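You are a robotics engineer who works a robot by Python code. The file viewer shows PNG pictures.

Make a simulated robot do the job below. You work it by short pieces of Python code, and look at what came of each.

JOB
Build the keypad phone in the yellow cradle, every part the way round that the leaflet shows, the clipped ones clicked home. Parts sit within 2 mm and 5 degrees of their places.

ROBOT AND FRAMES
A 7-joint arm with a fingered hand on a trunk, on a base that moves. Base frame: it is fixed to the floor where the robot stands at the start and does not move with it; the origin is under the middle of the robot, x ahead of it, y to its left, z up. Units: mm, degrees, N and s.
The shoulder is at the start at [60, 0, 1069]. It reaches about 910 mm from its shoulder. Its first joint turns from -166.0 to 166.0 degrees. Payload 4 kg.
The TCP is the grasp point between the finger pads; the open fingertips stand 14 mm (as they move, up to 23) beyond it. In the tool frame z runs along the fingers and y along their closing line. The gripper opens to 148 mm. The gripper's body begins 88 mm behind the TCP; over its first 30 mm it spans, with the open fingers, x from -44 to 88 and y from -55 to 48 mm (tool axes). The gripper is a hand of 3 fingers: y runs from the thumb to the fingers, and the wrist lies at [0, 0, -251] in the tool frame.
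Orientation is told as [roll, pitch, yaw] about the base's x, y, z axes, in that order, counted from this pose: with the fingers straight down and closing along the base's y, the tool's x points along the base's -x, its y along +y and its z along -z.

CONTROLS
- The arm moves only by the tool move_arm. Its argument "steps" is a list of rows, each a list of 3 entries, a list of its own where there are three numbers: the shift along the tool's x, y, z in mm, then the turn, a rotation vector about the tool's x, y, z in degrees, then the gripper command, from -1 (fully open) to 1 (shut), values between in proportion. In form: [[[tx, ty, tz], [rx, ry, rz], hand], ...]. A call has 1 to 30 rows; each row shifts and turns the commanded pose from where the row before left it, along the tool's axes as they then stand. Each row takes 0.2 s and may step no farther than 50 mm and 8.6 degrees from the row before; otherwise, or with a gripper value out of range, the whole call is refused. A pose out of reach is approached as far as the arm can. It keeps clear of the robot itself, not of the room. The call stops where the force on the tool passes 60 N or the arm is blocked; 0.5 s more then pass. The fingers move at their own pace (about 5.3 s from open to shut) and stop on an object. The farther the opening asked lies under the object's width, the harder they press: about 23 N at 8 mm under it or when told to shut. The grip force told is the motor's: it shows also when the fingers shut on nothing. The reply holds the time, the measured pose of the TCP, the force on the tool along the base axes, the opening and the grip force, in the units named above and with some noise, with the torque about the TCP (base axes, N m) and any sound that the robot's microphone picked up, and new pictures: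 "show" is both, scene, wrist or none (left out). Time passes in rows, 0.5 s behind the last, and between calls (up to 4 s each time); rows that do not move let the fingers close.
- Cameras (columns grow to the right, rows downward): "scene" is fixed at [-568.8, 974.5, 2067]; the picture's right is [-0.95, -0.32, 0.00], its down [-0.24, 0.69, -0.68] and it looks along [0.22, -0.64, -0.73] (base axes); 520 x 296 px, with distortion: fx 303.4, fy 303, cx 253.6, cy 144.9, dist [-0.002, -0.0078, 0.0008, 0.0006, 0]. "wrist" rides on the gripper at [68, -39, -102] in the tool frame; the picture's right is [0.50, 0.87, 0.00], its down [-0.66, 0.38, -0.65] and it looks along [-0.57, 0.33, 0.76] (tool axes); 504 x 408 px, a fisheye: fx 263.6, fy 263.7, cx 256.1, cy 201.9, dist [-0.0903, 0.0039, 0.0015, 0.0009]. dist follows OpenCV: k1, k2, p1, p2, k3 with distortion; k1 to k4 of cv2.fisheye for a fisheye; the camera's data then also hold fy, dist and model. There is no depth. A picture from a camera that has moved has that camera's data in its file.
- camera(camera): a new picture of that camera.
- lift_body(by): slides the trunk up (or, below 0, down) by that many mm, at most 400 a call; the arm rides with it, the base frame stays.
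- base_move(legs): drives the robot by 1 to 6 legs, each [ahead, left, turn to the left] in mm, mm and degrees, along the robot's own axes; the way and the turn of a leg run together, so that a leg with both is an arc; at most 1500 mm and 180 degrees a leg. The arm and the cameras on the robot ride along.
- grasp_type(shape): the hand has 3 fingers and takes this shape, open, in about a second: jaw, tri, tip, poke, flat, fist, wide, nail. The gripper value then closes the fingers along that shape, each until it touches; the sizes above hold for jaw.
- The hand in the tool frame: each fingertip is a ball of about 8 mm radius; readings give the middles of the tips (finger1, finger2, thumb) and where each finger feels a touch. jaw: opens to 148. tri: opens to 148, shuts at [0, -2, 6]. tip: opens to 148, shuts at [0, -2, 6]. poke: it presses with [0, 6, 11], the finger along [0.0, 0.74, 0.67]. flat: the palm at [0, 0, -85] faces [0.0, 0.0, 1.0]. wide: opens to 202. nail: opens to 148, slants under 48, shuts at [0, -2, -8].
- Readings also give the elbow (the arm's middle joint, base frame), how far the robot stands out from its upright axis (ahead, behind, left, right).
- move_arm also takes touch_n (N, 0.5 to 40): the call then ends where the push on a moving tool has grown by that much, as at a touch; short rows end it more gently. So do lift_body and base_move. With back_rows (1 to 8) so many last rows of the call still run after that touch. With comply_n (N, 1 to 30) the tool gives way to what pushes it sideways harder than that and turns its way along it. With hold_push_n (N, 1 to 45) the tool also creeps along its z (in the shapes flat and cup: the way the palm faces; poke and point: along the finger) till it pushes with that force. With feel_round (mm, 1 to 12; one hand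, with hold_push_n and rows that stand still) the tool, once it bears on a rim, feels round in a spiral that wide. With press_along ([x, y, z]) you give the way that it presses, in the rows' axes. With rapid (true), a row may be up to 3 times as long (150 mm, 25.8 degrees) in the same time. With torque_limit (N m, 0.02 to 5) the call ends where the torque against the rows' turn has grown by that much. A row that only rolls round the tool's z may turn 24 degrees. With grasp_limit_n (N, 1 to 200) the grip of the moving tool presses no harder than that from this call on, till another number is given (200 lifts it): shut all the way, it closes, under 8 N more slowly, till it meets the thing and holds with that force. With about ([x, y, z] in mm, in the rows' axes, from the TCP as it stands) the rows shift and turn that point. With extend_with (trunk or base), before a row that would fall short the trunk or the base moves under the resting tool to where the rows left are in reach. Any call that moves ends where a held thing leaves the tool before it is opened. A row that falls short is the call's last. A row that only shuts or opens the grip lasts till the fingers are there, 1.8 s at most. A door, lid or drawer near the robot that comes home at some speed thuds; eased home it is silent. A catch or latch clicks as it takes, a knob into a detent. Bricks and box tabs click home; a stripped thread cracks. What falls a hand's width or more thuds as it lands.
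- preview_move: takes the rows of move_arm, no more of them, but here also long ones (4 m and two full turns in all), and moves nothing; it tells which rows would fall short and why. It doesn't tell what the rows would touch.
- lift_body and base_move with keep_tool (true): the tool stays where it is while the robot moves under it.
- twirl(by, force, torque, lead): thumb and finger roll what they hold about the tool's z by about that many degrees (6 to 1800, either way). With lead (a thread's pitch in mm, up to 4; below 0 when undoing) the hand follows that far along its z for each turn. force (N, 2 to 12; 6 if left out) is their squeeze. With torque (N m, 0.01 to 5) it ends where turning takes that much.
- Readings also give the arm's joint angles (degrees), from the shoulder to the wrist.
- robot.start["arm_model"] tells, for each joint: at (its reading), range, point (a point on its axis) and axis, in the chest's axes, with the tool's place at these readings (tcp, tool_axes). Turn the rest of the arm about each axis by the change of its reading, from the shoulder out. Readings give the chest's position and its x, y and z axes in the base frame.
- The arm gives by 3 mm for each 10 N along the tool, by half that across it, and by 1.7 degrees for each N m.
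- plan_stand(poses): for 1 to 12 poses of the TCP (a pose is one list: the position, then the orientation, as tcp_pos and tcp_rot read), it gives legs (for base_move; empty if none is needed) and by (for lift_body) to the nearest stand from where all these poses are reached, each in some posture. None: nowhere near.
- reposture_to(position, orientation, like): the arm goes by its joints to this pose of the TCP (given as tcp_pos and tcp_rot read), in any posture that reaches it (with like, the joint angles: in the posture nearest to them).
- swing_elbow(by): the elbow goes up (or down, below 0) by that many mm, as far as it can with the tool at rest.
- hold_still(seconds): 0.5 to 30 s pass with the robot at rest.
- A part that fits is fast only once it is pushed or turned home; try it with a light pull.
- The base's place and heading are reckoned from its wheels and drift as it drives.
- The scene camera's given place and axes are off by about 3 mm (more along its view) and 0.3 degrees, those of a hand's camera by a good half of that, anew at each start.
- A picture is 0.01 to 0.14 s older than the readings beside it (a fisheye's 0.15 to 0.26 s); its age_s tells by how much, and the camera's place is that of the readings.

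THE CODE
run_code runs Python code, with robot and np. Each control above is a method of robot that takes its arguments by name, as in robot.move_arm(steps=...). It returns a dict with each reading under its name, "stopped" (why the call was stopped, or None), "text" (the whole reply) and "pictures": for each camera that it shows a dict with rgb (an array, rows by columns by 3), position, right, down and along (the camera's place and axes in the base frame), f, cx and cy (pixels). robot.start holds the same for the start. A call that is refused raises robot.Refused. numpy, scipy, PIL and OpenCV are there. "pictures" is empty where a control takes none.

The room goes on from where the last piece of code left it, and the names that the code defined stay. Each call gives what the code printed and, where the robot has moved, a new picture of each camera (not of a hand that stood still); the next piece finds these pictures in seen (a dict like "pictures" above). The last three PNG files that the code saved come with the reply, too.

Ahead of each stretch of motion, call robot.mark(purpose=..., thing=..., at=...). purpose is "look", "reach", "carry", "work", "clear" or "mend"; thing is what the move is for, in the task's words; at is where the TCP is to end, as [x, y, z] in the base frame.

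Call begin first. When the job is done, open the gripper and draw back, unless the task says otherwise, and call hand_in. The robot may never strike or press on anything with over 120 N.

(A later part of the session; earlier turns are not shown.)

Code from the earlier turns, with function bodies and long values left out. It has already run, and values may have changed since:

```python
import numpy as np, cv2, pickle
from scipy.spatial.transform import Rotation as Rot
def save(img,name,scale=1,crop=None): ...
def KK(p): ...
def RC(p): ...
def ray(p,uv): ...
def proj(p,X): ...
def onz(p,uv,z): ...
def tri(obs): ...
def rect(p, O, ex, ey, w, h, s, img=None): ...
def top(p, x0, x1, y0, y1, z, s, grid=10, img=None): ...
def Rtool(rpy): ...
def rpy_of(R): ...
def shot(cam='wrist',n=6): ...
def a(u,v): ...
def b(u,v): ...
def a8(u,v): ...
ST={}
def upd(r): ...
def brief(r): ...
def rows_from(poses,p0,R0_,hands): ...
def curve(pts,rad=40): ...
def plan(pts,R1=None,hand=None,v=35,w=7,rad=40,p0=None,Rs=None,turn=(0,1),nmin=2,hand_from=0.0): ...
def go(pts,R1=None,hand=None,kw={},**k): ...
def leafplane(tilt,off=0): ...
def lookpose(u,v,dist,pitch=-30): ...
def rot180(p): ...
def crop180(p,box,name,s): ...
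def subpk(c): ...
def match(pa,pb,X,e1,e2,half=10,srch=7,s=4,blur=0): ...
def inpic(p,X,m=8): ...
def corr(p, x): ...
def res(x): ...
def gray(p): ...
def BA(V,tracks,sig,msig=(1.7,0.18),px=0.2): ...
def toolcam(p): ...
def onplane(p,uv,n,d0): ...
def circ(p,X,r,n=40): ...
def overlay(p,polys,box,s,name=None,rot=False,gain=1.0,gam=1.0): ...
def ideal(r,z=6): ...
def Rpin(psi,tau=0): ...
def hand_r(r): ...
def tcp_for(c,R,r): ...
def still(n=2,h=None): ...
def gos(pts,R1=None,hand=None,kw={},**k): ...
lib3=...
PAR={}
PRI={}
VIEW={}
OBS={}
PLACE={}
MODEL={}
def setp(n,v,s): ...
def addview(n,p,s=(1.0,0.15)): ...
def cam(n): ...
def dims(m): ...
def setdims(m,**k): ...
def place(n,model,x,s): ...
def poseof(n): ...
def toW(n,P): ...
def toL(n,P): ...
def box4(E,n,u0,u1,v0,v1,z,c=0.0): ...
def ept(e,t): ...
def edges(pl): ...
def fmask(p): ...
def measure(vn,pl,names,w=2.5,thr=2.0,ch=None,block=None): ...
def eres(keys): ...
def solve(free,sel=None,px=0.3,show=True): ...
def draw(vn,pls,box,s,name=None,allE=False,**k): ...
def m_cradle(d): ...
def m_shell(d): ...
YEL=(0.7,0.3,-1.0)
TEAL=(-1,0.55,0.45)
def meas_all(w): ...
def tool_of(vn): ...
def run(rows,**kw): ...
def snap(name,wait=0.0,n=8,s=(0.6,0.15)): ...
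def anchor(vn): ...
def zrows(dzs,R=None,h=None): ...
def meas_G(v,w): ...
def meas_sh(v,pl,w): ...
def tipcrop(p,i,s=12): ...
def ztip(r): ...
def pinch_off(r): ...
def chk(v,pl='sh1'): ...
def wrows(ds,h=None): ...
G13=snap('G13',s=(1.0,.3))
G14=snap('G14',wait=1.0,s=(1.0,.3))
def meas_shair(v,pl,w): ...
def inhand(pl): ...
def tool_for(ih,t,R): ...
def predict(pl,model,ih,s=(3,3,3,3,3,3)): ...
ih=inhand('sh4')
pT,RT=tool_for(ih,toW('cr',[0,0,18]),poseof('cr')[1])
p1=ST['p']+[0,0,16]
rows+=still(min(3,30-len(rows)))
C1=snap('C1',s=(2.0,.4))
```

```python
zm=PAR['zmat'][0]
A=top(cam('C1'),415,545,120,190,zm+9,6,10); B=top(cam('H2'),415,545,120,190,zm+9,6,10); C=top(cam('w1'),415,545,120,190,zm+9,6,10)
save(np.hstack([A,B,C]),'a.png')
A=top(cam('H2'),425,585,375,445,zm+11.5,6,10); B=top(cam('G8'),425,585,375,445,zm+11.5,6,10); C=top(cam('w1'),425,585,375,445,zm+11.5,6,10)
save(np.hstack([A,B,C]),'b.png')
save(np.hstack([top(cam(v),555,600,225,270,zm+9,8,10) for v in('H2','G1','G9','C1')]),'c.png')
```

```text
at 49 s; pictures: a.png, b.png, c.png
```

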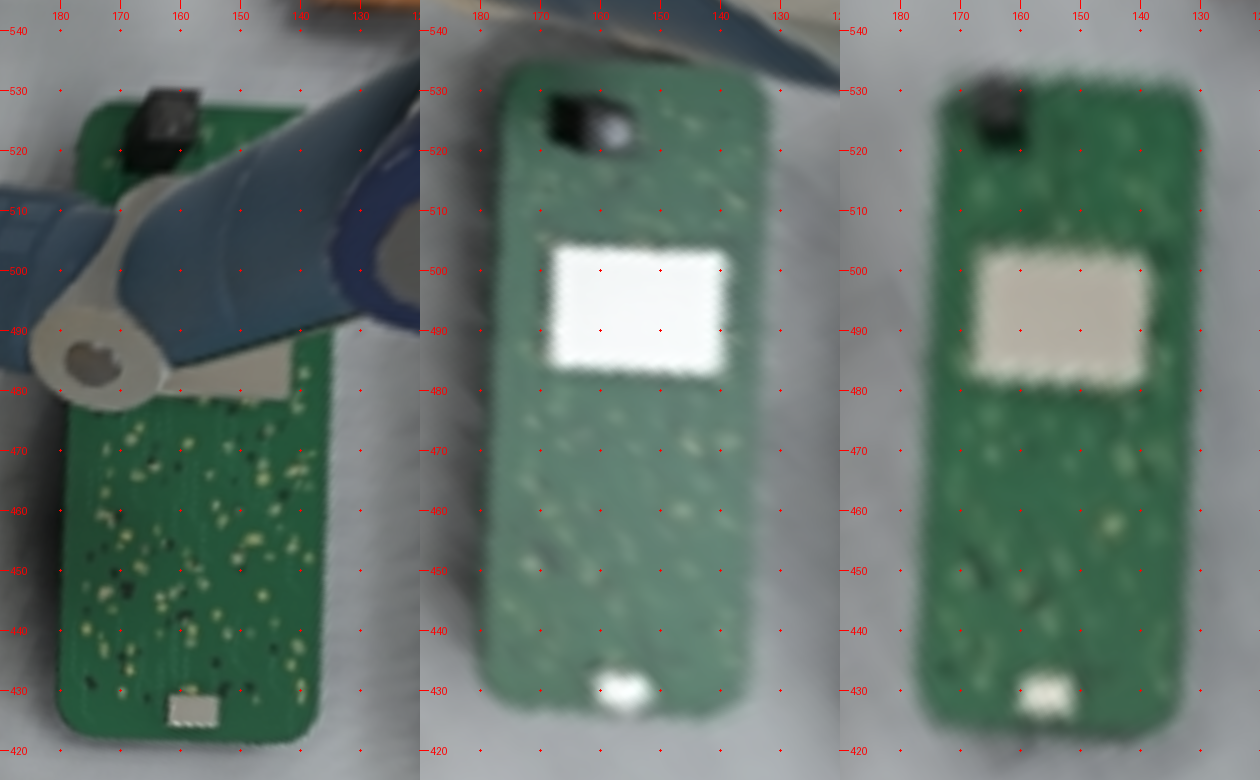

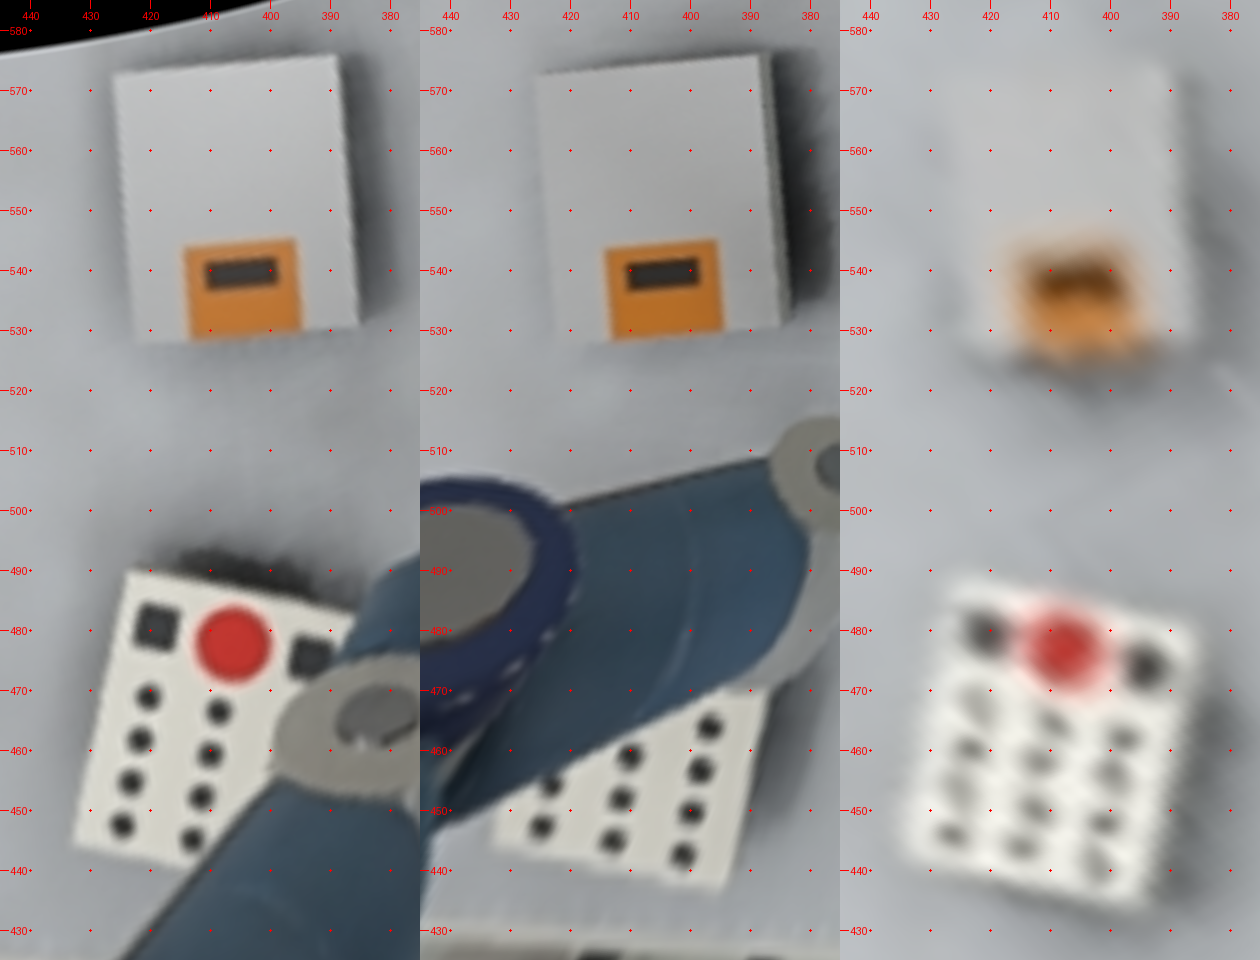

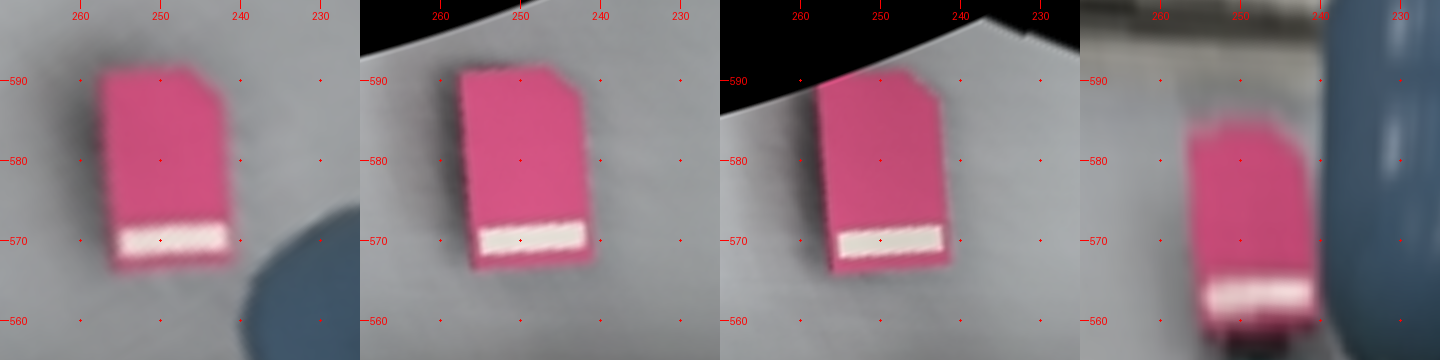

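```python
def m_pcb(d):
    E={}; box4(E,'top',-d['A'],d['A'],-d['B'],d['B'],0,6); box4(E,'bot',-d['A'],d['A'],-d['B'],d['B'],-d['t'],6)
    box4(E,'sh',d['s0'],d['s1'],-d['sw'],d['sw'],d['sz']); box4(E,'usb',d['u0'],d['u1'],-d['uw'],d['uw'],d['sz']); return E
def m_key(d):
    E={}; box4(E,'top',-d['A'],d['A'],-d['B'],d['B'],0,1); box4(E,'bot',-d['A'],d['A'],-d['B'],d['B'],-d['t'],1)
    E['red']=((d['ru'],0,0),d['rr'],0,360)
    for i in range(4):
        for j in(-1,0,1): E['d%d%d'%(i,j)]=((d['d0']+i*d['du'],j*d['dv'],0),d['dr'],0,360)
    return E
def m_disp(d):
    E={}; box4(E,'top',-d['A'],d['A'],-d['B'],d['B'],0,1); box4(E,'bot',-d['A'],d['A'],-d['B'],d['B'],-d['t'],1)
    box4(E,'or',-d['A'],d['o1'],-d['ow'],d['ow'],0.1); box4(E,'ch',d['c0'],d['c1'],-d['cw'],d['cw'],0.2); return E
def m_sim(d):
    E={}; A,B=d['A'],d['B']
    for n,z in(('top',0),('bot',-d['t'])):
        box4(E,n,-A,A,-B,B,z); E[n+'+u']=((A,-B+4,z),(A,B,z)); E[n+'-v']=((-A,-B,z),(A-4,-B,z))
    box4(E,'wh',d['w0'],d['w1'],-d['ww'],d['ww'],0.05); return E
MODEL.update(pcb=m_pcb,key=m_key,dis=m_disp,sim=m_sim)
setdims('pcb',A=(53.5,1),B=(22,1),t=(1,.3),s0=(4,2),s1=(24,2),sw=(14,1),sz=(.2,.3),u0=(-51,1),u1=(-46,1),uw=(4,1))
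setdims('key',A=(23.3,1),B=(19.7,1),t=(1,.4),ru=(14.8,1),rr=(6.2,1),d0=(-18.7,1),du=(7.3,1),dv=(12,1),dr=(2,.5))
setdims('dis',A=(22.5,1),B=(18.6,1),t=(2.5,1),o1=(-7,1),ow=(9.3,1),c0=(-14.7,1),c1=(-10.3,1),cw=(6,1))
setdims('sim',A=(12.5,.2),B=(7.5,.2),t=(.8,.3),w0=(-10.6,1),w1=(-7.4,1),ww=(6.6,1))
fl=[5,5,3,4,.001,.001]
place('pcb0','pcb',[479,154.7,9,-2.3,0,0],fl); place('key0','key',[463.2,409,11.5,-11.2,0,0],fl); place('dis0','dis',[552,405.6,11.5,4.5,0,0],fl); place('sim0','sim',[579.2,249.3,9,3.6,0,0],fl)
PAR['v:C1'][:3]=RC(C1)@np.array([4.0,-1.5,0.8]); PAR['v:C1'][3:]=RC(C1)@np.array([0,0,0.5])
GRN=(-0.7,1,-0.3); PINK=(1,-1,0); ORG=(1,0,-1); RED=(1,-1,0)
def side(v,pl,names=('top','bot')):
    # silhouette edges of a plate: the lower edge where the camera sees the side face
    c=toL(pl,cam(v)['position']); d=dims(PLACE[pl])
    return [(names[int(c[0]>d['A'])]+'+u',-1),(names[int(c[0]<-d['A'])]+'-u',1),(names[int(c[1]>d['B'])]+'+v',-1),(names[int(c[1]<-d['B'])]+'-v',1)]
def b4(n,s=1): return [(n+'+u',-s),(n+'-u',s),(n+'+v',-s),(n+'-v',s)]
def clear(v,pl):
    for k in [k for k in OBS if k[:2]==(v,pl)]: del OBS[k]
def blockmask(v,pl,z0,z1,grow=2):
    d=dims(PLACE[pl]); m=np.zeros((408,504),np.uint8); t=np.linspace(-1,1,12); A,B=d['A'],d['B']
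    for z in np.linspace(z0,z1,4):
        P=np.r_[[(A*s,-B,z) for s in t],[(A,B*s,z) for s in t],[(-A*s,B,z) for s in t],[(-A,-B*s,z) for s in t]]
        cv2.fillPoly(m,[np.round(proj(cam(v),toW(pl,P))).astype(np.int32)],1)
    return cv2.dilate(m,np.ones((2*grow+1,)*2,np.uint8))
def M_pcb(v,pl,w,block=None,inner=True):
    clear(v,pl); measure(v,pl,side(v,pl),w,ch=GRN,block=block)
    if inner: measure(v,pl,b4('sh')+b4('usb'),w,thr=8,block=block)
def M_key(v,pl,w,block=None):
    clear(v,pl); measure(v,pl,side(v,pl),w,thr=5,block=block); measure(v,pl,[('red',1)],w,thr=8,block=block)
    if w<=2.5: measure(v,pl,[('d%d%d'%(i,j),1) for i in range(4) for j in(-1,0,1)],min(w,1.5),thr=15,block=block)
def M_dis(v,pl,w,block=None):
    clear(v,pl); measure(v,pl,b4('or'),w,ch=ORG,thr=10,block=block); measure(v,pl,b4('ch',-1),min(w,2),thr=8,block=block); measure(v,pl,[e for e in side(v,pl) if e[0][:3]=='top'],w,thr=5,block=block)
def M_sim(v,pl,w,block=None):
    clear(v,pl); measure(v,pl,[e for e in side(v,pl) if e[0][3:]!='-u'],w,ch=PINK,thr=10,block=block); measure(v,pl,b4('wh')[:2],w,thr=10,block=block)
def M_crC(v,w,block=None):
    clear(v,'cr')
    measure(v,'cr',[('woFR',1),('woNR',1),('midR',1),('woFL',-1),('woNL',-1),('midL',-1),('top+u',-1)],w,ch=YEL,thr=5,block=block)
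VS=['H2','G1','G8','G9','G11','C1','w1']
for v in VS:
    if 'given' in VIEW[v]:
        p=VIEW[v]; g=p['given']; mu=np.r_[RC(p)@(g['position']-p['position']),Rot.from_matrix(RC(p)@RC(g).T).as_rotvec(degrees=True)]
        PRI['v:'+v]=(mu,np.array([1.0]*3+[.2]*3))
for k in [k for k in OBS if k[2]=='bot-u' and k[1][:2]=='sh']: del OBS[k]
for w in (4,2.5,2):
    for v in VS:
        blk=blockmask('C1','sh5',0,7.4) if v=='C1' else None
        ww=w if v=='C1' else 2
        M_pcb(v,'pcb0',ww,blk,inner=v in('C1',)); M_sim(v,'sim0',ww,blk); M_key(v,'key0',ww if v!='w1' else 2.6); M_dis(v,'dis0',ww)
    M_crC('C1',w,blockmask('C1','sh5',0,7.4,1)); meas_shair('C1','sh5',w) if w<4 else None
    if w==4:
        solve(['v:C1'],lambda k:k[0]=='C1',show=False); anchor('C1'); predict('sh5','sh',ih)
    else: solve(['mount','zmat']+['v:'+v for v in VS]+['p:cr','p:sh0','p:sh2','p:sh5','p:pcb0','p:key0','p:dis0','p:sim0','cr.*','sh.*','pcb.*','key.*','dis.*','sim.*'],lambda k:k[0] in VS and k[1]!='sh1',show=w==2)
MOUNT=PAR['mount']
draw('C1',['sh5','cr','pcb0','sim0','key0','dis0'],(60,0,504,260),3.3,'a.png',rot=True);
print(toL('cr',poseof('sh5')[0]),PAR['p:sh5'][3:]-PAR['p:cr'][3:])
```

```text
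anchor shift [ 3.96 -0.84  1.47] [-0.12 -0.56 -0.14]
median |r| 0.10 px, n 3315
   mount [ 0.45  2.19 -1.4   0.02  0.03 -0.07] +- [0.19 1.1  1.09 0.07 0.08 0.1 ]
   zmat [807.81] +- [1.51]
   v:H2 [-0.15 -1.52 -1.54  0.    0.09 -0.05] +- [0.47 0.47 0.47 0.08 0.08 0.07]
   v:G1 [-0.61  0.89  0.4  -0.04 -0.08  0.05] +- [0.42 0.43 0.43 0.07 0.07 0.07]
   v:w1 [ 2.86  4.11  2.73  0.13  0.01 -0.09] +- [1.02 1.01 1.23 0.12 0.1  0.09]
   cr.A [63.07] +- [0.22]
   cr.B [31.31] +- [0.11]
   cr.a [56.99] +- [0.24]
   cr.b [24.68] +- [0.12]
   cr.g [28.51] +- [0.18]
   cr.h1 [9.14] +- [0.1]
   cr.h2 [13.44] +- [0.09]
   cr.c [1.] +- [1.]
   sh.A [56.02] +- [0.2]
   sh.B [23.96] +- [0.09]
   sh.h [6.79] +- [0.21]
   sh.t [1.5] +- [0.5]
   sh.f [0.87] +- [0.21]
   sh.k0 [-47.88] +- [0.18]
   sh.k1 [-6.45] +- [0.13]
   sh.kw [17.39] +- [0.06]
   sh.w0 [5.97] +- [0.15]
   sh.w1 [43.75] +- [0.25]
   sh.ww [15.92] +- [0.06]
   p:cr [476.88 235.66   0.    -3.63  -0.     0.  ] +- [0.49 0.46 0.   0.13 0.   0.  ]
   p:sh0 [518.63 315.15   0.   178.71  -0.    -0.  ] +- [0.51 0.42 0.   0.13 0.   0.  ]
   p:sh2 [516.88 314.21  -0.   178.43   0.    -0.  ] +- [0.51 0.42 0.   0.13 0.   0.  ]
   v:G8 [-0.12  0.56 -0.68 -0.19  0.14  0.23] +- [0.42 0.44 0.43 0.07 0.07 0.07]
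   v:G9 [-0.55 -1.21 -0.81 -0.26  0.14  0.25] +- [0.41 0.43 0.43 0.07 0.07 0.07]
   v:G11 [ 0.17 -0.34  0.83 -0.32 -0.06  0.04] +- [0.42 0.43 0.44 0.07 0.07 0.07]
   v:C1 [ 1.03  1.25  0.04 -0.34 -0.07 -0.  ] +- [0.55 0.65 0.67 0.1  0.09 0.09]
   p:sh5 [479.58 235.06  18.51  -3.62   0.06   0.05] +- [0.49 0.46 0.16 0.14 0.13 0.28]
   pcb.A [53.77] +- [0.2]
   pcb.B [21.7] +- [0.11]
   pcb.t [1.15] +- [0.16]
   pcb.s0 [3.6] +- [0.17]
   pcb.s1 [24.] +- [2.]
   pcb.sw [14.35] +- [0.21]
   pcb.sz [0.72] +- [0.15]
   pcb.u0 [-51.48] +- [0.22]
   pcb.u1 [-46.35] +- [0.2]
   pcb.uw [4.08] +- [0.11]
   key.A [23.42] +- [0.13]
   key.B [19.82] +- [0.11]
   key.t [0.54] +- [0.15]
   key.ru [14.77] +- [0.15]
   key.rr [6.18] +- [0.08]
   key.d0 [-18.56] +- [0.19]
   key.du [7.24] +- [0.09]
   key.dv [11.97] +- [0.11]
   key.dr [1.92] +- [0.06]
   dis.A [22.76] +- [0.09]
   dis.B [18.85] +- [0.09]
   dis.t [2.5] +- [1.]
   dis.o1 [-7.31] +- [0.05]
   dis.ow [9.45] +- [0.05]
   dis.c0 [-14.7] +- [0.08]
   dis.c1 [-10.02] +- [0.07]
   dis.cw [6.1] +- [0.06]
   sim.A [12.49] +- [0.19]
   sim.B [7.53] +- [0.06]
   sim.t [0.63] +- [0.2]
   sim.w0 [-10.6] +- [0.22]
   sim.w1 [-7.34] +- [0.21]
   sim.ww [6.6] +- [1.]
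   p:pcb0 [479.02 156.46   7.66  -2.21   0.     0.  ] +- [0.55 0.62 0.16 0.17 0.   0.  ]
   p:key0 [461.31 409.15  10.39 -11.64  -0.     0.  ] +- [0.58 0.62 0.21 0.23 0.   0.  ]
   p:dis0 [549.62 406.34   9.44   4.98   0.     0.  ] +- [0.6  0.58 0.22 0.19 0.   0.  ]
   p:sim0 [577.29 249.32   7.47   4.32  -0.     0.  ] +- [0.61 0.45 0.16 0.24 0.   0.  ]
   off: [(('H2', 'cr', 'bot+u'), 9, 0.47), (('H2', 'cr', 'midL'), 13, -0.38), (('H2', 'cr', 'etNL'), 2, -0.4), (('G1', 'cr', 'ebNL'), 2, 0.51), (('w1', 'cr', 'bot-v'), 20, -0.89), (('w1', 'sh0', 'bot+u'), 3, 0.47), (('w1', 'sh0', 'bot+v'), 12, 0.36), (('C1', 'sim0', 'wh-u'), 4, 0.39), (('w1', 'sim0', 'wh+u'), 2, -0.57), (('w1', 'dis0', 'or+u'), 2, -0.61), (('w1', 'dis0', 'or-u'), 2, 0.37), (('w1', 'dis0', 'ch+u'), 2, -0.4), (('w1', 'dis0', 'ch+v'), 2, -0.63), (('w1', 'dis0', 'ch-v'), 2, 0.44), (('C1', 'cr', 'midR'), 21, 0.41)]
[ 2.73190963 -0.43424262 18.5109372 ] [0.00652192 0.06381137 0.05427108]
at 49 s; pictures: a.png
```

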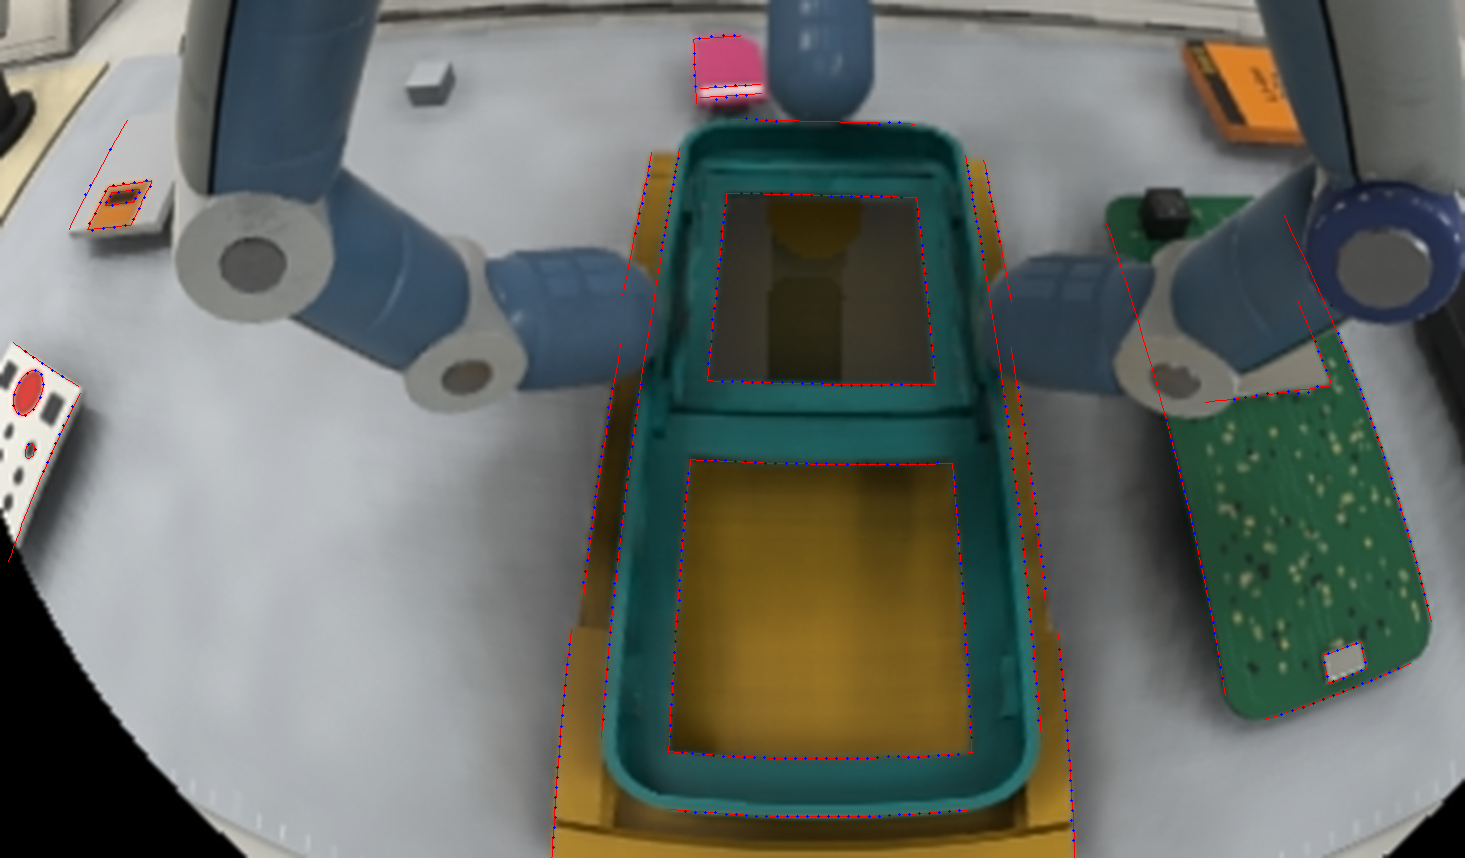

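```python
EXTRA=[]
src=lib3[lib3.index('def solve'):lib3.index('def draw')].replace("show=True):","show=True,extra=None):").replace("np.log1p(r*r/4)),y]","np.log1p(r*r/4)),y,extra() if extra else []]")
exec(src); open('lib5.py','w').write(src)
def touchres():
    out=[]
    for v,t in(('G11',(5.0,-36.9,7.65)),('G5',(37.3,15.3,14.9))):
        p,R=tool_of(v); out.append(((p+R@np.array(t))[2]-PAR['zmat'][0])/0.4)
    p,R=tool_of('G10'); out.append(((p+R@np.array((48.6,28.8,-6.4)))[2]-PAR['zmat'][0]-PAR['cr.h2'][0])/0.6)
    return out
for k in [k for k in OBS if k[1]=='cr' and k[2][:3]=='bot']: del OBS[k]
for k in [k for k in OBS if k[0]=='w1' and k[1] in('sim0','dis0')]: del OBS[k]
VS=['H2','G1','G2','G5','G8','G9','G10','G11','C1','w1']
def givenprior(v):
    p=VIEW[v]; g=p['given']; mu=np.r_[RC(p)@(g['position']-p['position']),Rot.from_matrix(RC(p)@RC(g).T).as_rotvec(degrees=True)]
    PRI['v:'+v]=(mu,np.array([1.0]*3+[.2]*3))
for v in('G2','G5','G10'):
    givenprior(v); solve(['v:'+v],lambda k:k[:2]==(v,'cr'),show=False)
    for w in(3,2):
        M_pcb(v,'pcb0',w,inner=False); M_sim(v,'sim0',w); M_key(v,'key0',w); M_dis(v,'dis0',w); solve(['v:'+v],lambda k:k[0]==v and k[1][:2]!='sh',show=False)
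measure('C1','cr',[('it-u',0.15,0.85,-1),('etNL',-1),('etNR',-1)],3,block=blockmask('C1','sh5',0,7,0))
for v in('G1','G2','G8','G9'): measure(v,'cr',[('it-u',0.15,0.85,-1),('wtFR',-1)],1.5,thr=3)
solve(['mount','zmat']+['v:'+v for v in VS]+['p:cr','p:sh0','p:sh2','p:sh5','p:pcb0','p:key0','p:dis0','p:sim0','cr.*','sh.*','pcb.*','key.*','dis.*','sim.*'],lambda k:k[0] in VS and k[1]!='sh1',extra=touchres)
MOUNT=PAR['mount']
print(toL('cr',poseof('sh5')[0]),PAR['p:sh5'][3:]-PAR['p:cr'][3:])
draw('C1',['sh5','cr'],(170,0,345,85),8,'a.png',rot=True,gain=1.4);
save(top(cam('C1'),405,460,195,280,PAR['zmat'][0]+PAR['cr.h2'][0],16,5)*1.3,'b.png')
```

```text
median |r| 0.09 px, n 4077
   mount [ 0.38 -0.78  0.99  0.04  0.02 -0.01] +- [0.19 0.39 0.6  0.06 0.08 0.1 ]
   zmat [803.64] +- [0.43]
   v:H2 [-0.07 -1.07 -1.39 -0.02  0.1  -0.01] +- [0.42 0.38 0.41 0.07 0.07 0.07]
   v:G1 [-0.5   0.79  0.13 -0.05 -0.09  0.05] +- [0.34 0.35 0.34 0.06 0.06 0.06]
   v:w1 [ 2.78  4.34  2.77  0.09  0.01 -0.1 ] +- [1.04 1.04 1.23 0.12 0.11 0.09]
   cr.A [63.2] +- [0.21]
   cr.B [31.42] +- [0.11]
   cr.a [57.11] +- [0.21]
   cr.b [24.84] +- [0.11]
   cr.g [28.34] +- [0.14]
   cr.h1 [9.3] +- [0.21]
   cr.h2 [13.63] +- [0.21]
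   cr.c [0.86] +- [0.09]
   sh.A [56.08] +- [0.19]
   sh.B [23.99] +- [0.08]
   sh.h [7.07] +- [0.25]
   sh.t [1.5] +- [0.5]
   sh.f [1.05] +- [0.24]
   sh.k0 [-47.92] +- [0.18]
   sh.k1 [-6.32] +- [0.14]
   sh.kw [17.45] +- [0.07]
   sh.w0 [6.03] +- [0.14]
   sh.w1 [43.87] +- [0.23]
   sh.ww [15.96] +- [0.06]
   p:cr [476.85 235.45  -0.    -3.73  -0.     0.  ] +- [0.46 0.42 0.   0.13 0.   0.  ]
   p:sh0 [518.84 315.09   0.   178.64  -0.    -0.  ] +- [0.49 0.37 0.   0.13 0.   0.  ]
   v:G2 [-0.16 -0.03 -0.73 -0.32  0.03 -0.36] +- [0.34 0.35 0.34 0.06 0.06 0.06]
   v:G5 [ 0.13  1.04 -0.61  0.08 -0.01 -0.18] +- [0.34 0.35 0.34 0.07 0.07 0.06]
   p:sh2 [517.12 314.16  -0.   178.38   0.    -0.  ] +- [0.49 0.37 0.   0.13 0.   0.  ]
   v:G8 [-0.04  0.47 -0.97 -0.18  0.13  0.23] +- [0.34 0.35 0.34 0.07 0.06 0.06]
   v:G9 [-0.46 -1.16 -0.81 -0.28  0.14  0.26] +- [0.34 0.34 0.35 0.06 0.06 0.06]
   v:G10 [-0.67 -1.07 -0.5  -0.05  0.04  0.23] +- [0.34 0.35 0.35 0.07 0.06 0.06]
   v:G11 [ 0.25 -0.26  0.86 -0.32 -0.06  0.04] +- [0.34 0.35 0.35 0.07 0.06 0.06]
   v:C1 [ 1.16  1.3  -0.04 -0.37 -0.15 -0.01] +- [0.53 0.62 0.65 0.09 0.08 0.08]
   p:sh5 [479.32 234.86  18.62  -3.72   0.05   0.01] +- [0.47 0.42 0.16 0.13 0.13 0.28]
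   pcb.A [54.05] +- [0.19]
   pcb.B [21.75] +- [0.11]
   pcb.t [1.15] +- [0.14]
   pcb.s0 [3.44] +- [0.17]
   pcb.s1 [24.] +- [2.]
   pcb.sw [14.43] +- [0.21]
   pcb.sz [0.71] +- [0.15]
   pcb.u0 [-51.77] +- [0.21]
   pcb.u1 [-46.63] +- [0.19]
   pcb.uw [4.09] +- [0.11]
   key.A [23.45] +- [0.13]
   key.B [19.88] +- [0.11]
   key.t [0.52] +- [0.15]
   key.ru [14.77] +- [0.15]
   key.rr [6.19] +- [0.08]
   key.d0 [-18.5] +- [0.17]
   key.du [7.23] +- [0.08]
   key.dv [11.95] +- [0.09]
   key.dr [1.91] +- [0.05]
   dis.A [22.82] +- [0.08]
   dis.B [18.89] +- [0.08]
   dis.t [2.5] +- [1.]
   dis.o1 [-7.35] +- [0.04]
   dis.ow [9.45] +- [0.04]
   dis.c0 [-14.73] +- [0.07]
   dis.c1 [-10.05] +- [0.06]
   dis.cw [6.09] +- [0.05]
   sim.A [12.49] +- [0.19]
   sim.B [7.55] +- [0.06]
   sim.t [0.61] +- [0.19]
   sim.w0 [-10.62] +- [0.21]
   sim.w1 [-7.37] +- [0.21]
   sim.ww [6.6] +- [1.]
   p:pcb0 [478.87 156.11   7.94  -2.28   0.    -0.  ] +- [0.52 0.59 0.25 0.16 0.   0.  ]
   p:key0 [461.47 409.35  10.5  -11.8   -0.     0.  ] +- [0.55 0.56 0.23 0.21 0.   0.  ]
   p:dis0 [549.96 406.46   9.58   4.91   0.     0.  ] +- [0.58 0.52 0.23 0.16 0.   0.  ]
   p:sim0 [577.54 249.     7.59   4.29  -0.     0.  ] +- [0.59 0.4  0.24 0.2  0.   0.  ]
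   off: [(('H2', 'cr', 'midL'), 13, -0.35), (('G1', 'cr', 'ebNL'), 2, 0.72), (('w1', 'sh0', 'bot+u'), 3, 0.54), (('w1', 'sh0', 'bot+v'), 12, 0.42), (('C1', 'sim0', 'wh-u'), 4, 0.42), (('w1', 'key0', 'red'), 5, 0.35), (('C1', 'cr', 'midR'), 21, 0.39), (('G9', 'cr', 'it-u'), 7, -0.46)]
[ 2.51054978 -0.425236   18.62277739] [0.00561203 0.04723428 0.01223536]
at 49 s; pictures: a.png, b.png
```

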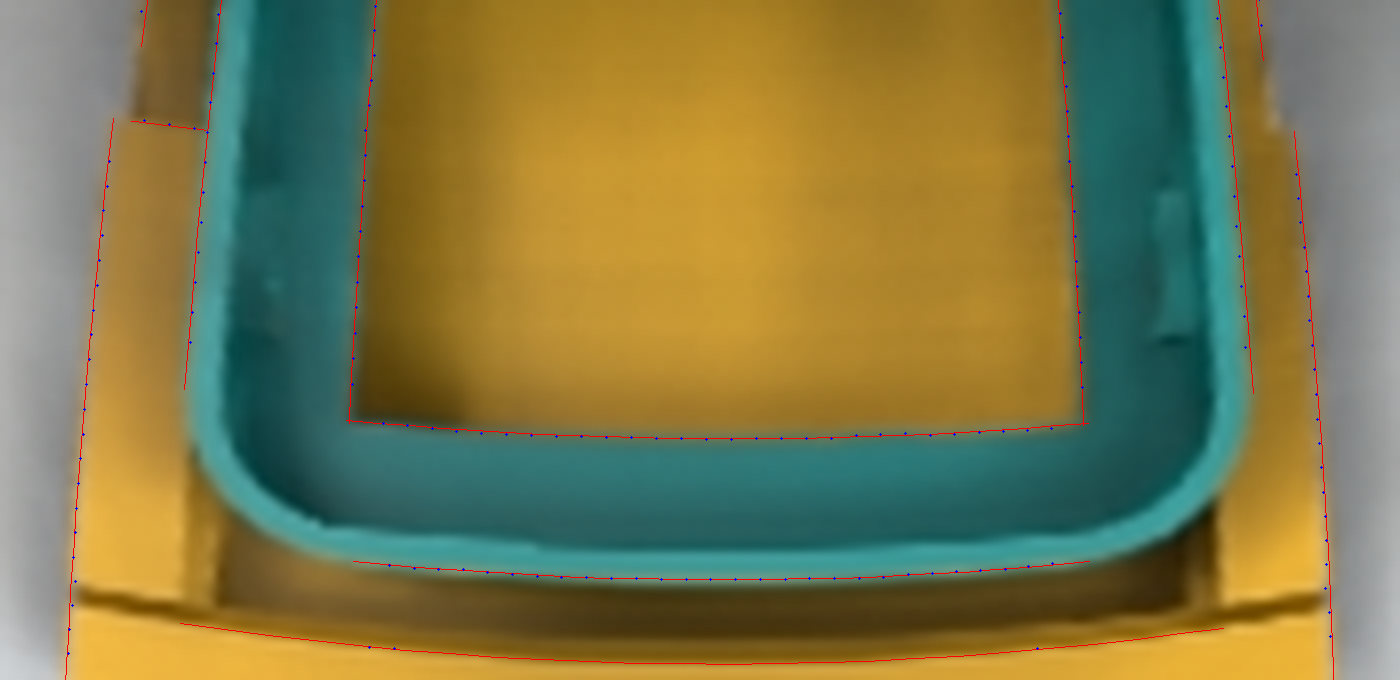

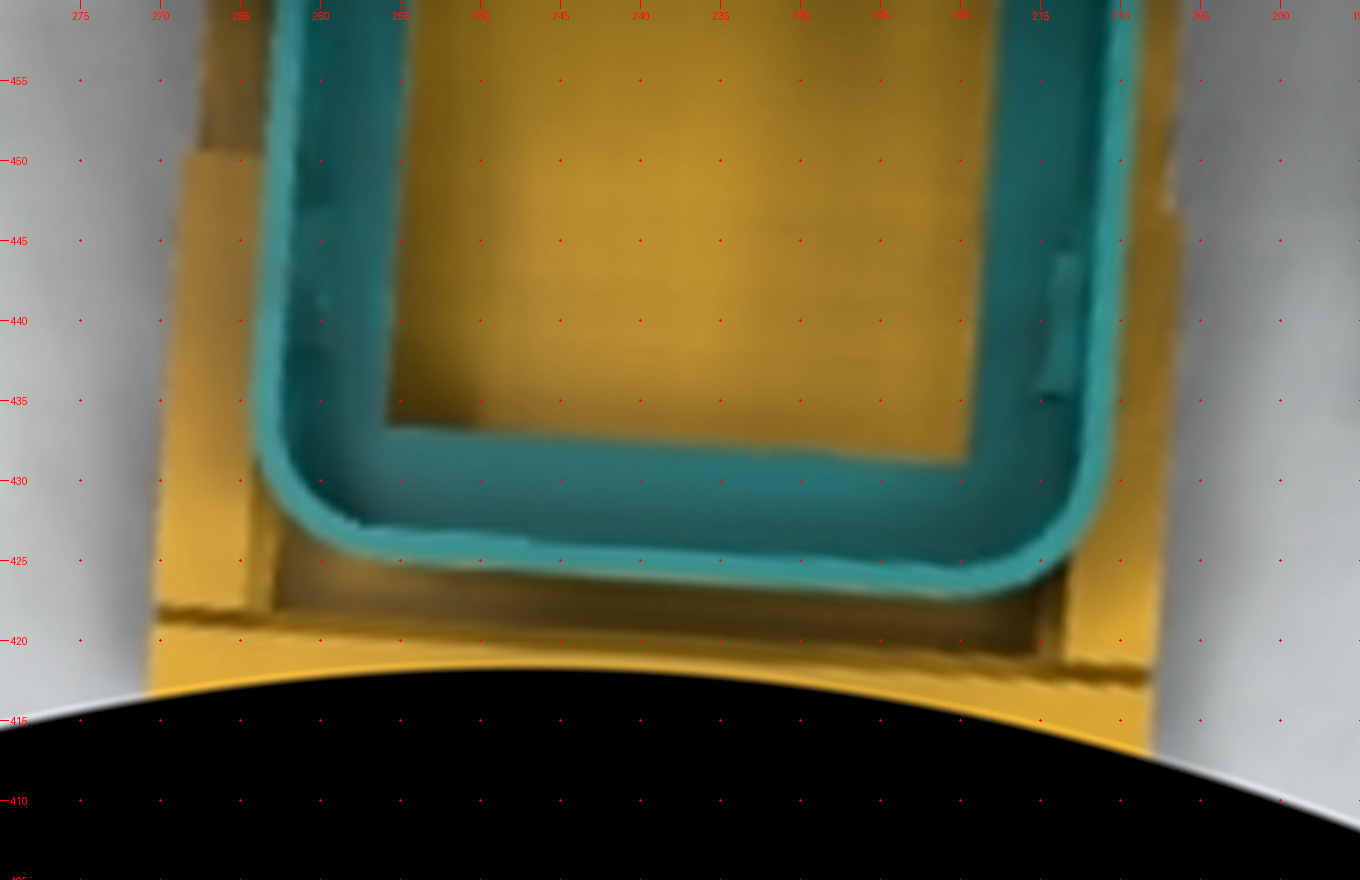

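```python
anchor('C1')
ih=inhand('sh5')
pT,RT=tool_for(ih,toW('cr',[0,0,14.5]),poseof('cr')[1])
rows=plan([pT],RT,v=4)+zrows([-1.5,-1.5,-1,-1,-0.7,-0.6],RT)
r=run(rows,touch_n=2)
C2=snap('C2',wait=0.5,s=(1.5,.3))
def localize(v,blocks=(),parts=('pcb0','sim0','key0','dis0'),ws=(3.5,2),show=True):
    for w in ws:
        blk=None
        for b in blocks: m=blockmask(v,*b); blk=m if blk is None else blk|m
        for pl in parts: MEAS[PLACE[pl]](v,pl,w,blk)
        M_crC(v,w,blk); measure(v,'cr',[('etNL',-1),('etNR',-1)],min(w,2.5),block=blk,thr=4)
        solve(['v:'+v],lambda k:k[0]==v and k[1] in tuple(parts)+('cr',),show=show and w==ws[-1])
MEAS=dict(pcb=M_pcb,sim=M_sim,key=M_key,dis=M_dis)
predict('shC','sh',ih)
localize('C2',[('shC',0,7.1,2)]); anchor('C2'); predict('shC','sh',ih)
for w in(4,2): meas_shair('C2','shC',w); solve(['p:shC'],lambda k:k[:2]==('C2','shC'),show=w==2)
print(toL('cr',poseof('shC')[0]),PAR['p:shC'][3:]-PAR['p:cr'][3:])
draw('C2',['shC','cr','pcb0','sim0','key0','dis0'],(60,0,504,260),3.3,'a.png',rot=True);
```

```text
anchor shift [-2.44  1.62  0.05] [-0.02  0.19  0.06]
(pose from readings)
stopped=stopped in row 8: the force on the tool changed by as much as was asked; the commanded pose now lies on the row's line, as far along as the tool got; time_s=51.6; tcp_pos=[501.3, 231.7, 822.3]; tcp_rot=[1.3, -5.6, -33.4]; wrist_force=[-0.7, -0.4, 0.5]; wrist_torque=[0.0, 0.05, -0.01]; width=51.5; grip_force=3.7; shape=nail; fingertips=[[29.0, 17.0, -5.7], [-26.2, 14.9, -5.9], [-0.5, -34.4, -5.0]]; touch=[[28.1, 12.1, 1.8], None, [5.0, -29.9, 3.2]]; joint angles=[-37.7, 45.6, -49.4, 115.0, 54.8, 39.0, -102.7]; joints allow a turn about the tool's z of=[290.0, -170.0]; stopped in row 8=the force on the tool changed by as much as was asked; the commanded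 pose now lies on the row's line, as far along as the tool got
est [502.98 234.44 822.86] [  1.46  -5.78 -33.52] reading-est [-1.68 -2.74 -0.56]
stopped=None; time_s=52.1; tcp_pos=[501.3, 231.7, 822.4]; tcp_rot=[1.3, -5.6, -33.4]; wrist_force=[-0.3, 1.0, 1.4]; mean force=[-0.3, -0.16, 0.61]; wrist_torque=[0.04, -0.01, 0.0]; width=51.5; grip_force=3.7; shape=nail; fingertips=[[29.0, 17.0, -5.7], [-26.2, 14.9, -5.9], [-0.5, -34.4, -5.0]]; touch=[[28.6, 12.5, 2.3], None, [4.5, -30.1, 2.9]]; joint angles=[-37.7, 45.6, -49.4, 115.0, 54.8, 39.0, -102.7]
given-est cam [ 0.19 -2.64  1.44]
median |r| 0.13 px, n 272
   v:C2 [-0.54  0.43  0.29 -0.04 -0.05  0.04] +- [0.06 0.08 0.05 0.04 0.02 0.02]
   off: [(('C2', 'cr', 'midR'), 15, 0.39), (('C2', 'cr', 'etNR'), 3, -0.35)]
anchor shift [ 0.53 -0.67  0.19] [-0.   -0.04 -0.06]
median |r| 0.13 px, n 303
   p:shC [476.54 235.14  10.37  -3.8    0.41  -0.46] +- [0.04 0.02 0.07 0.04 0.09 0.28]
   off: [(('C2', 'shC', 'hb+u'), 24, -0.56)]
[-0.28569451 -0.32907677 10.36720119] [-0.07562479  0.41167583 -0.45929433]
at 52 s; pictures: scene, wrist, a.png
```

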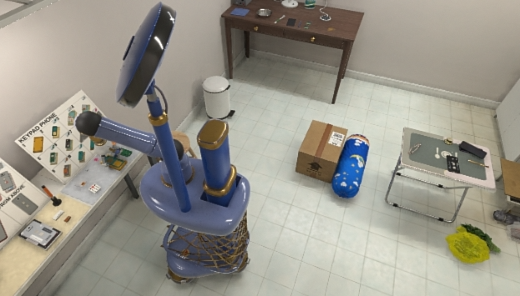

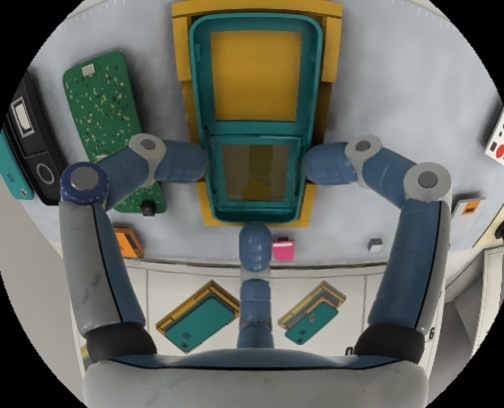

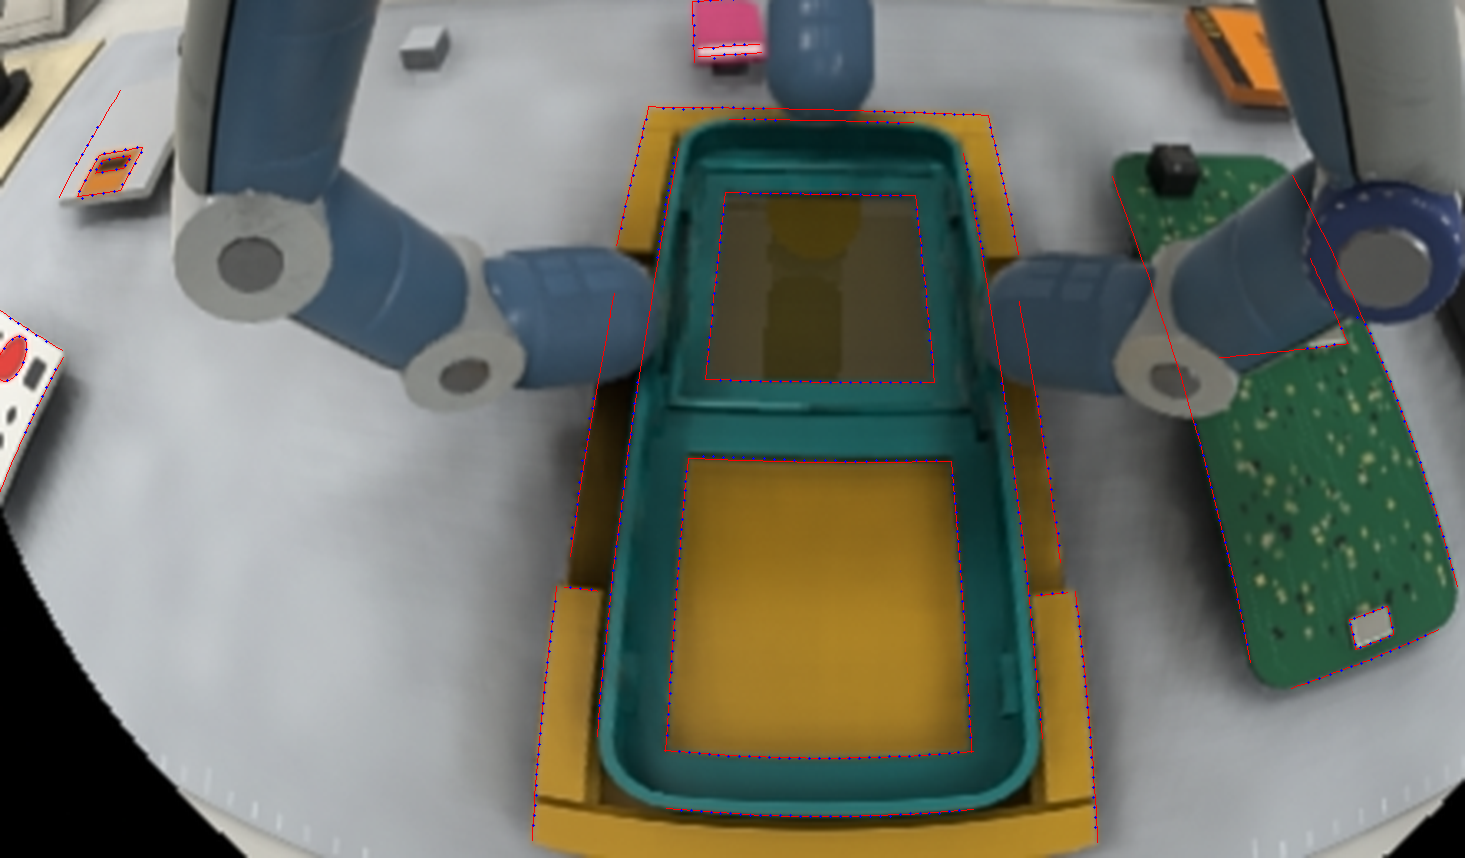

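```python
def ztip(r): return float(np.interp(r,[8,30,32,34,37,41.7,45,82],[-8,-5.9,-5.6,-4.5,-2.0,3,6,6]))
tc=toolcam(G13); print('thumb joints',onplane(tc,[(147,144),(83,182)],[1,0,0],9.5).round(1))
robot.mark(purpose='clear',thing='front shell',at=(ST['p']+[0,0,14]).round().tolist())
h=hand_r(38.5)
r=run(zrows([0.2,0.3,1.0,2.5,4,6],h=h),grasp_limit_n=200)
Rg=Rpin(PAR['p:key0'][3],14)
pG=tcp_for(toW('key0',[0,0,-0.5+5.3]),Rg,29.3); print(pG)
robot.mark(purpose='reach',thing='keypad',at=pG.round().tolist())
gos([ST['p']+[0,15,22],pG+[0,-15,42],pG+[0,0,12]],Rg,hand=hand_r(33.5),rad=30)
K1=snap('K1',s=(1.5,.3))
for w in(4,2.5,2): M_key('K1','key0',w); M_dis('K1','dis0',w); solve(['v:K1'],lambda k:k[0]=='K1',show=w==2)
draw('K1',['key0','dis0'],(130,40,380,260),5.5,'a.png',rot=True);
```

```text
thumb joints [[  9.5 -53.8 -15.9]
 [  9.5 -65.8 -48. ]]
stopped=None; time_s=54.5; tcp_pos=[502.5, 232.3, 836.7]; tcp_rot=[1.3, -5.6, -33.4]; wrist_force=[-0.2, 0.2, 0.1]; wrist_torque=[-0.02, 0.01, -0.01]; width=60.9; grip_force=0.1; shape=nail; fingertips=[[33.0, 20.0, -0.5], [-33.0, 19.5, 0.2], [0.8, -37.9, 0.2]]; joint angles=[-38.8, 44.1, -51.1, 114.8, 52.6, 40.4, -101.1]; joints allow a turn about the tool's z of=[290.0, -170.0]
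est [503.5  233.77 837.05] [  1.47  -5.82 -33.59] reading-est [-1.   -1.47 -0.35]
[476.79744321 406.14395031 816.70123741]
stopped=None; time_s=56.8; tcp_pos=[474.2, 404.2, 828.0]; tcp_rot=[7.0, -12.0, -42.2]; wrist_force=[0.1, 0.5, 0.0]; mean force=[0.23, -0.53, -0.02]; wrist_torque=[-0.01, 0.0, 0.0]; width=50.4; grip_force=0.1; shape=nail; fingertips=[[28.8, 16.0, -5.7], [-29.7, 15.9, -6.7], [0.0, -32.2, -5.8]]; joint angles=[-67.7, 44.4, -52.3, 120.6, 58.8, 29.4, -73.0]; joints allow a turn about the tool's z of=[250.0, -210.0]
est [476.8  406.14 828.7 ] [  7.11 -12.09 -42.55] reading-est [-2.6  -1.94 -0.7 ]
given-est cam [-1.81 -1.16  0.22]
median |r| 0.31 px, n 232
   v:K1 [ 0.34  0.15 -0.11  0.06  0.08 -0.36] +- [0.29 0.19 0.16 0.07 0.11 0.13]
   off: [(('K1', 'key0', 'top+u'), 21, 0.39), (('K1', 'key0', 'd0-1'), 8, -0.59), (('K1', 'key0', 'd00'), 8, -0.44), (('K1', 'key0', 'd01'), 8, -0.49), (('K1', 'key0', 'd1-1'), 7, -0.49), (('K1', 'key0', 'd10'), 7, -0.41), (('K1', 'key0', 'd11'), 7, -0.41), (('K1', 'key0', 'd2-1'), 7, -0.37), (('K1', 'key0', 'd20'), 7, -0.5), (('K1', 'key0', 'd30'), 7, -0.57), (('K1', 'key0', 'd31'), 7, -0.43)]
at 57 s; pictures: scene, wrist, a.png
```

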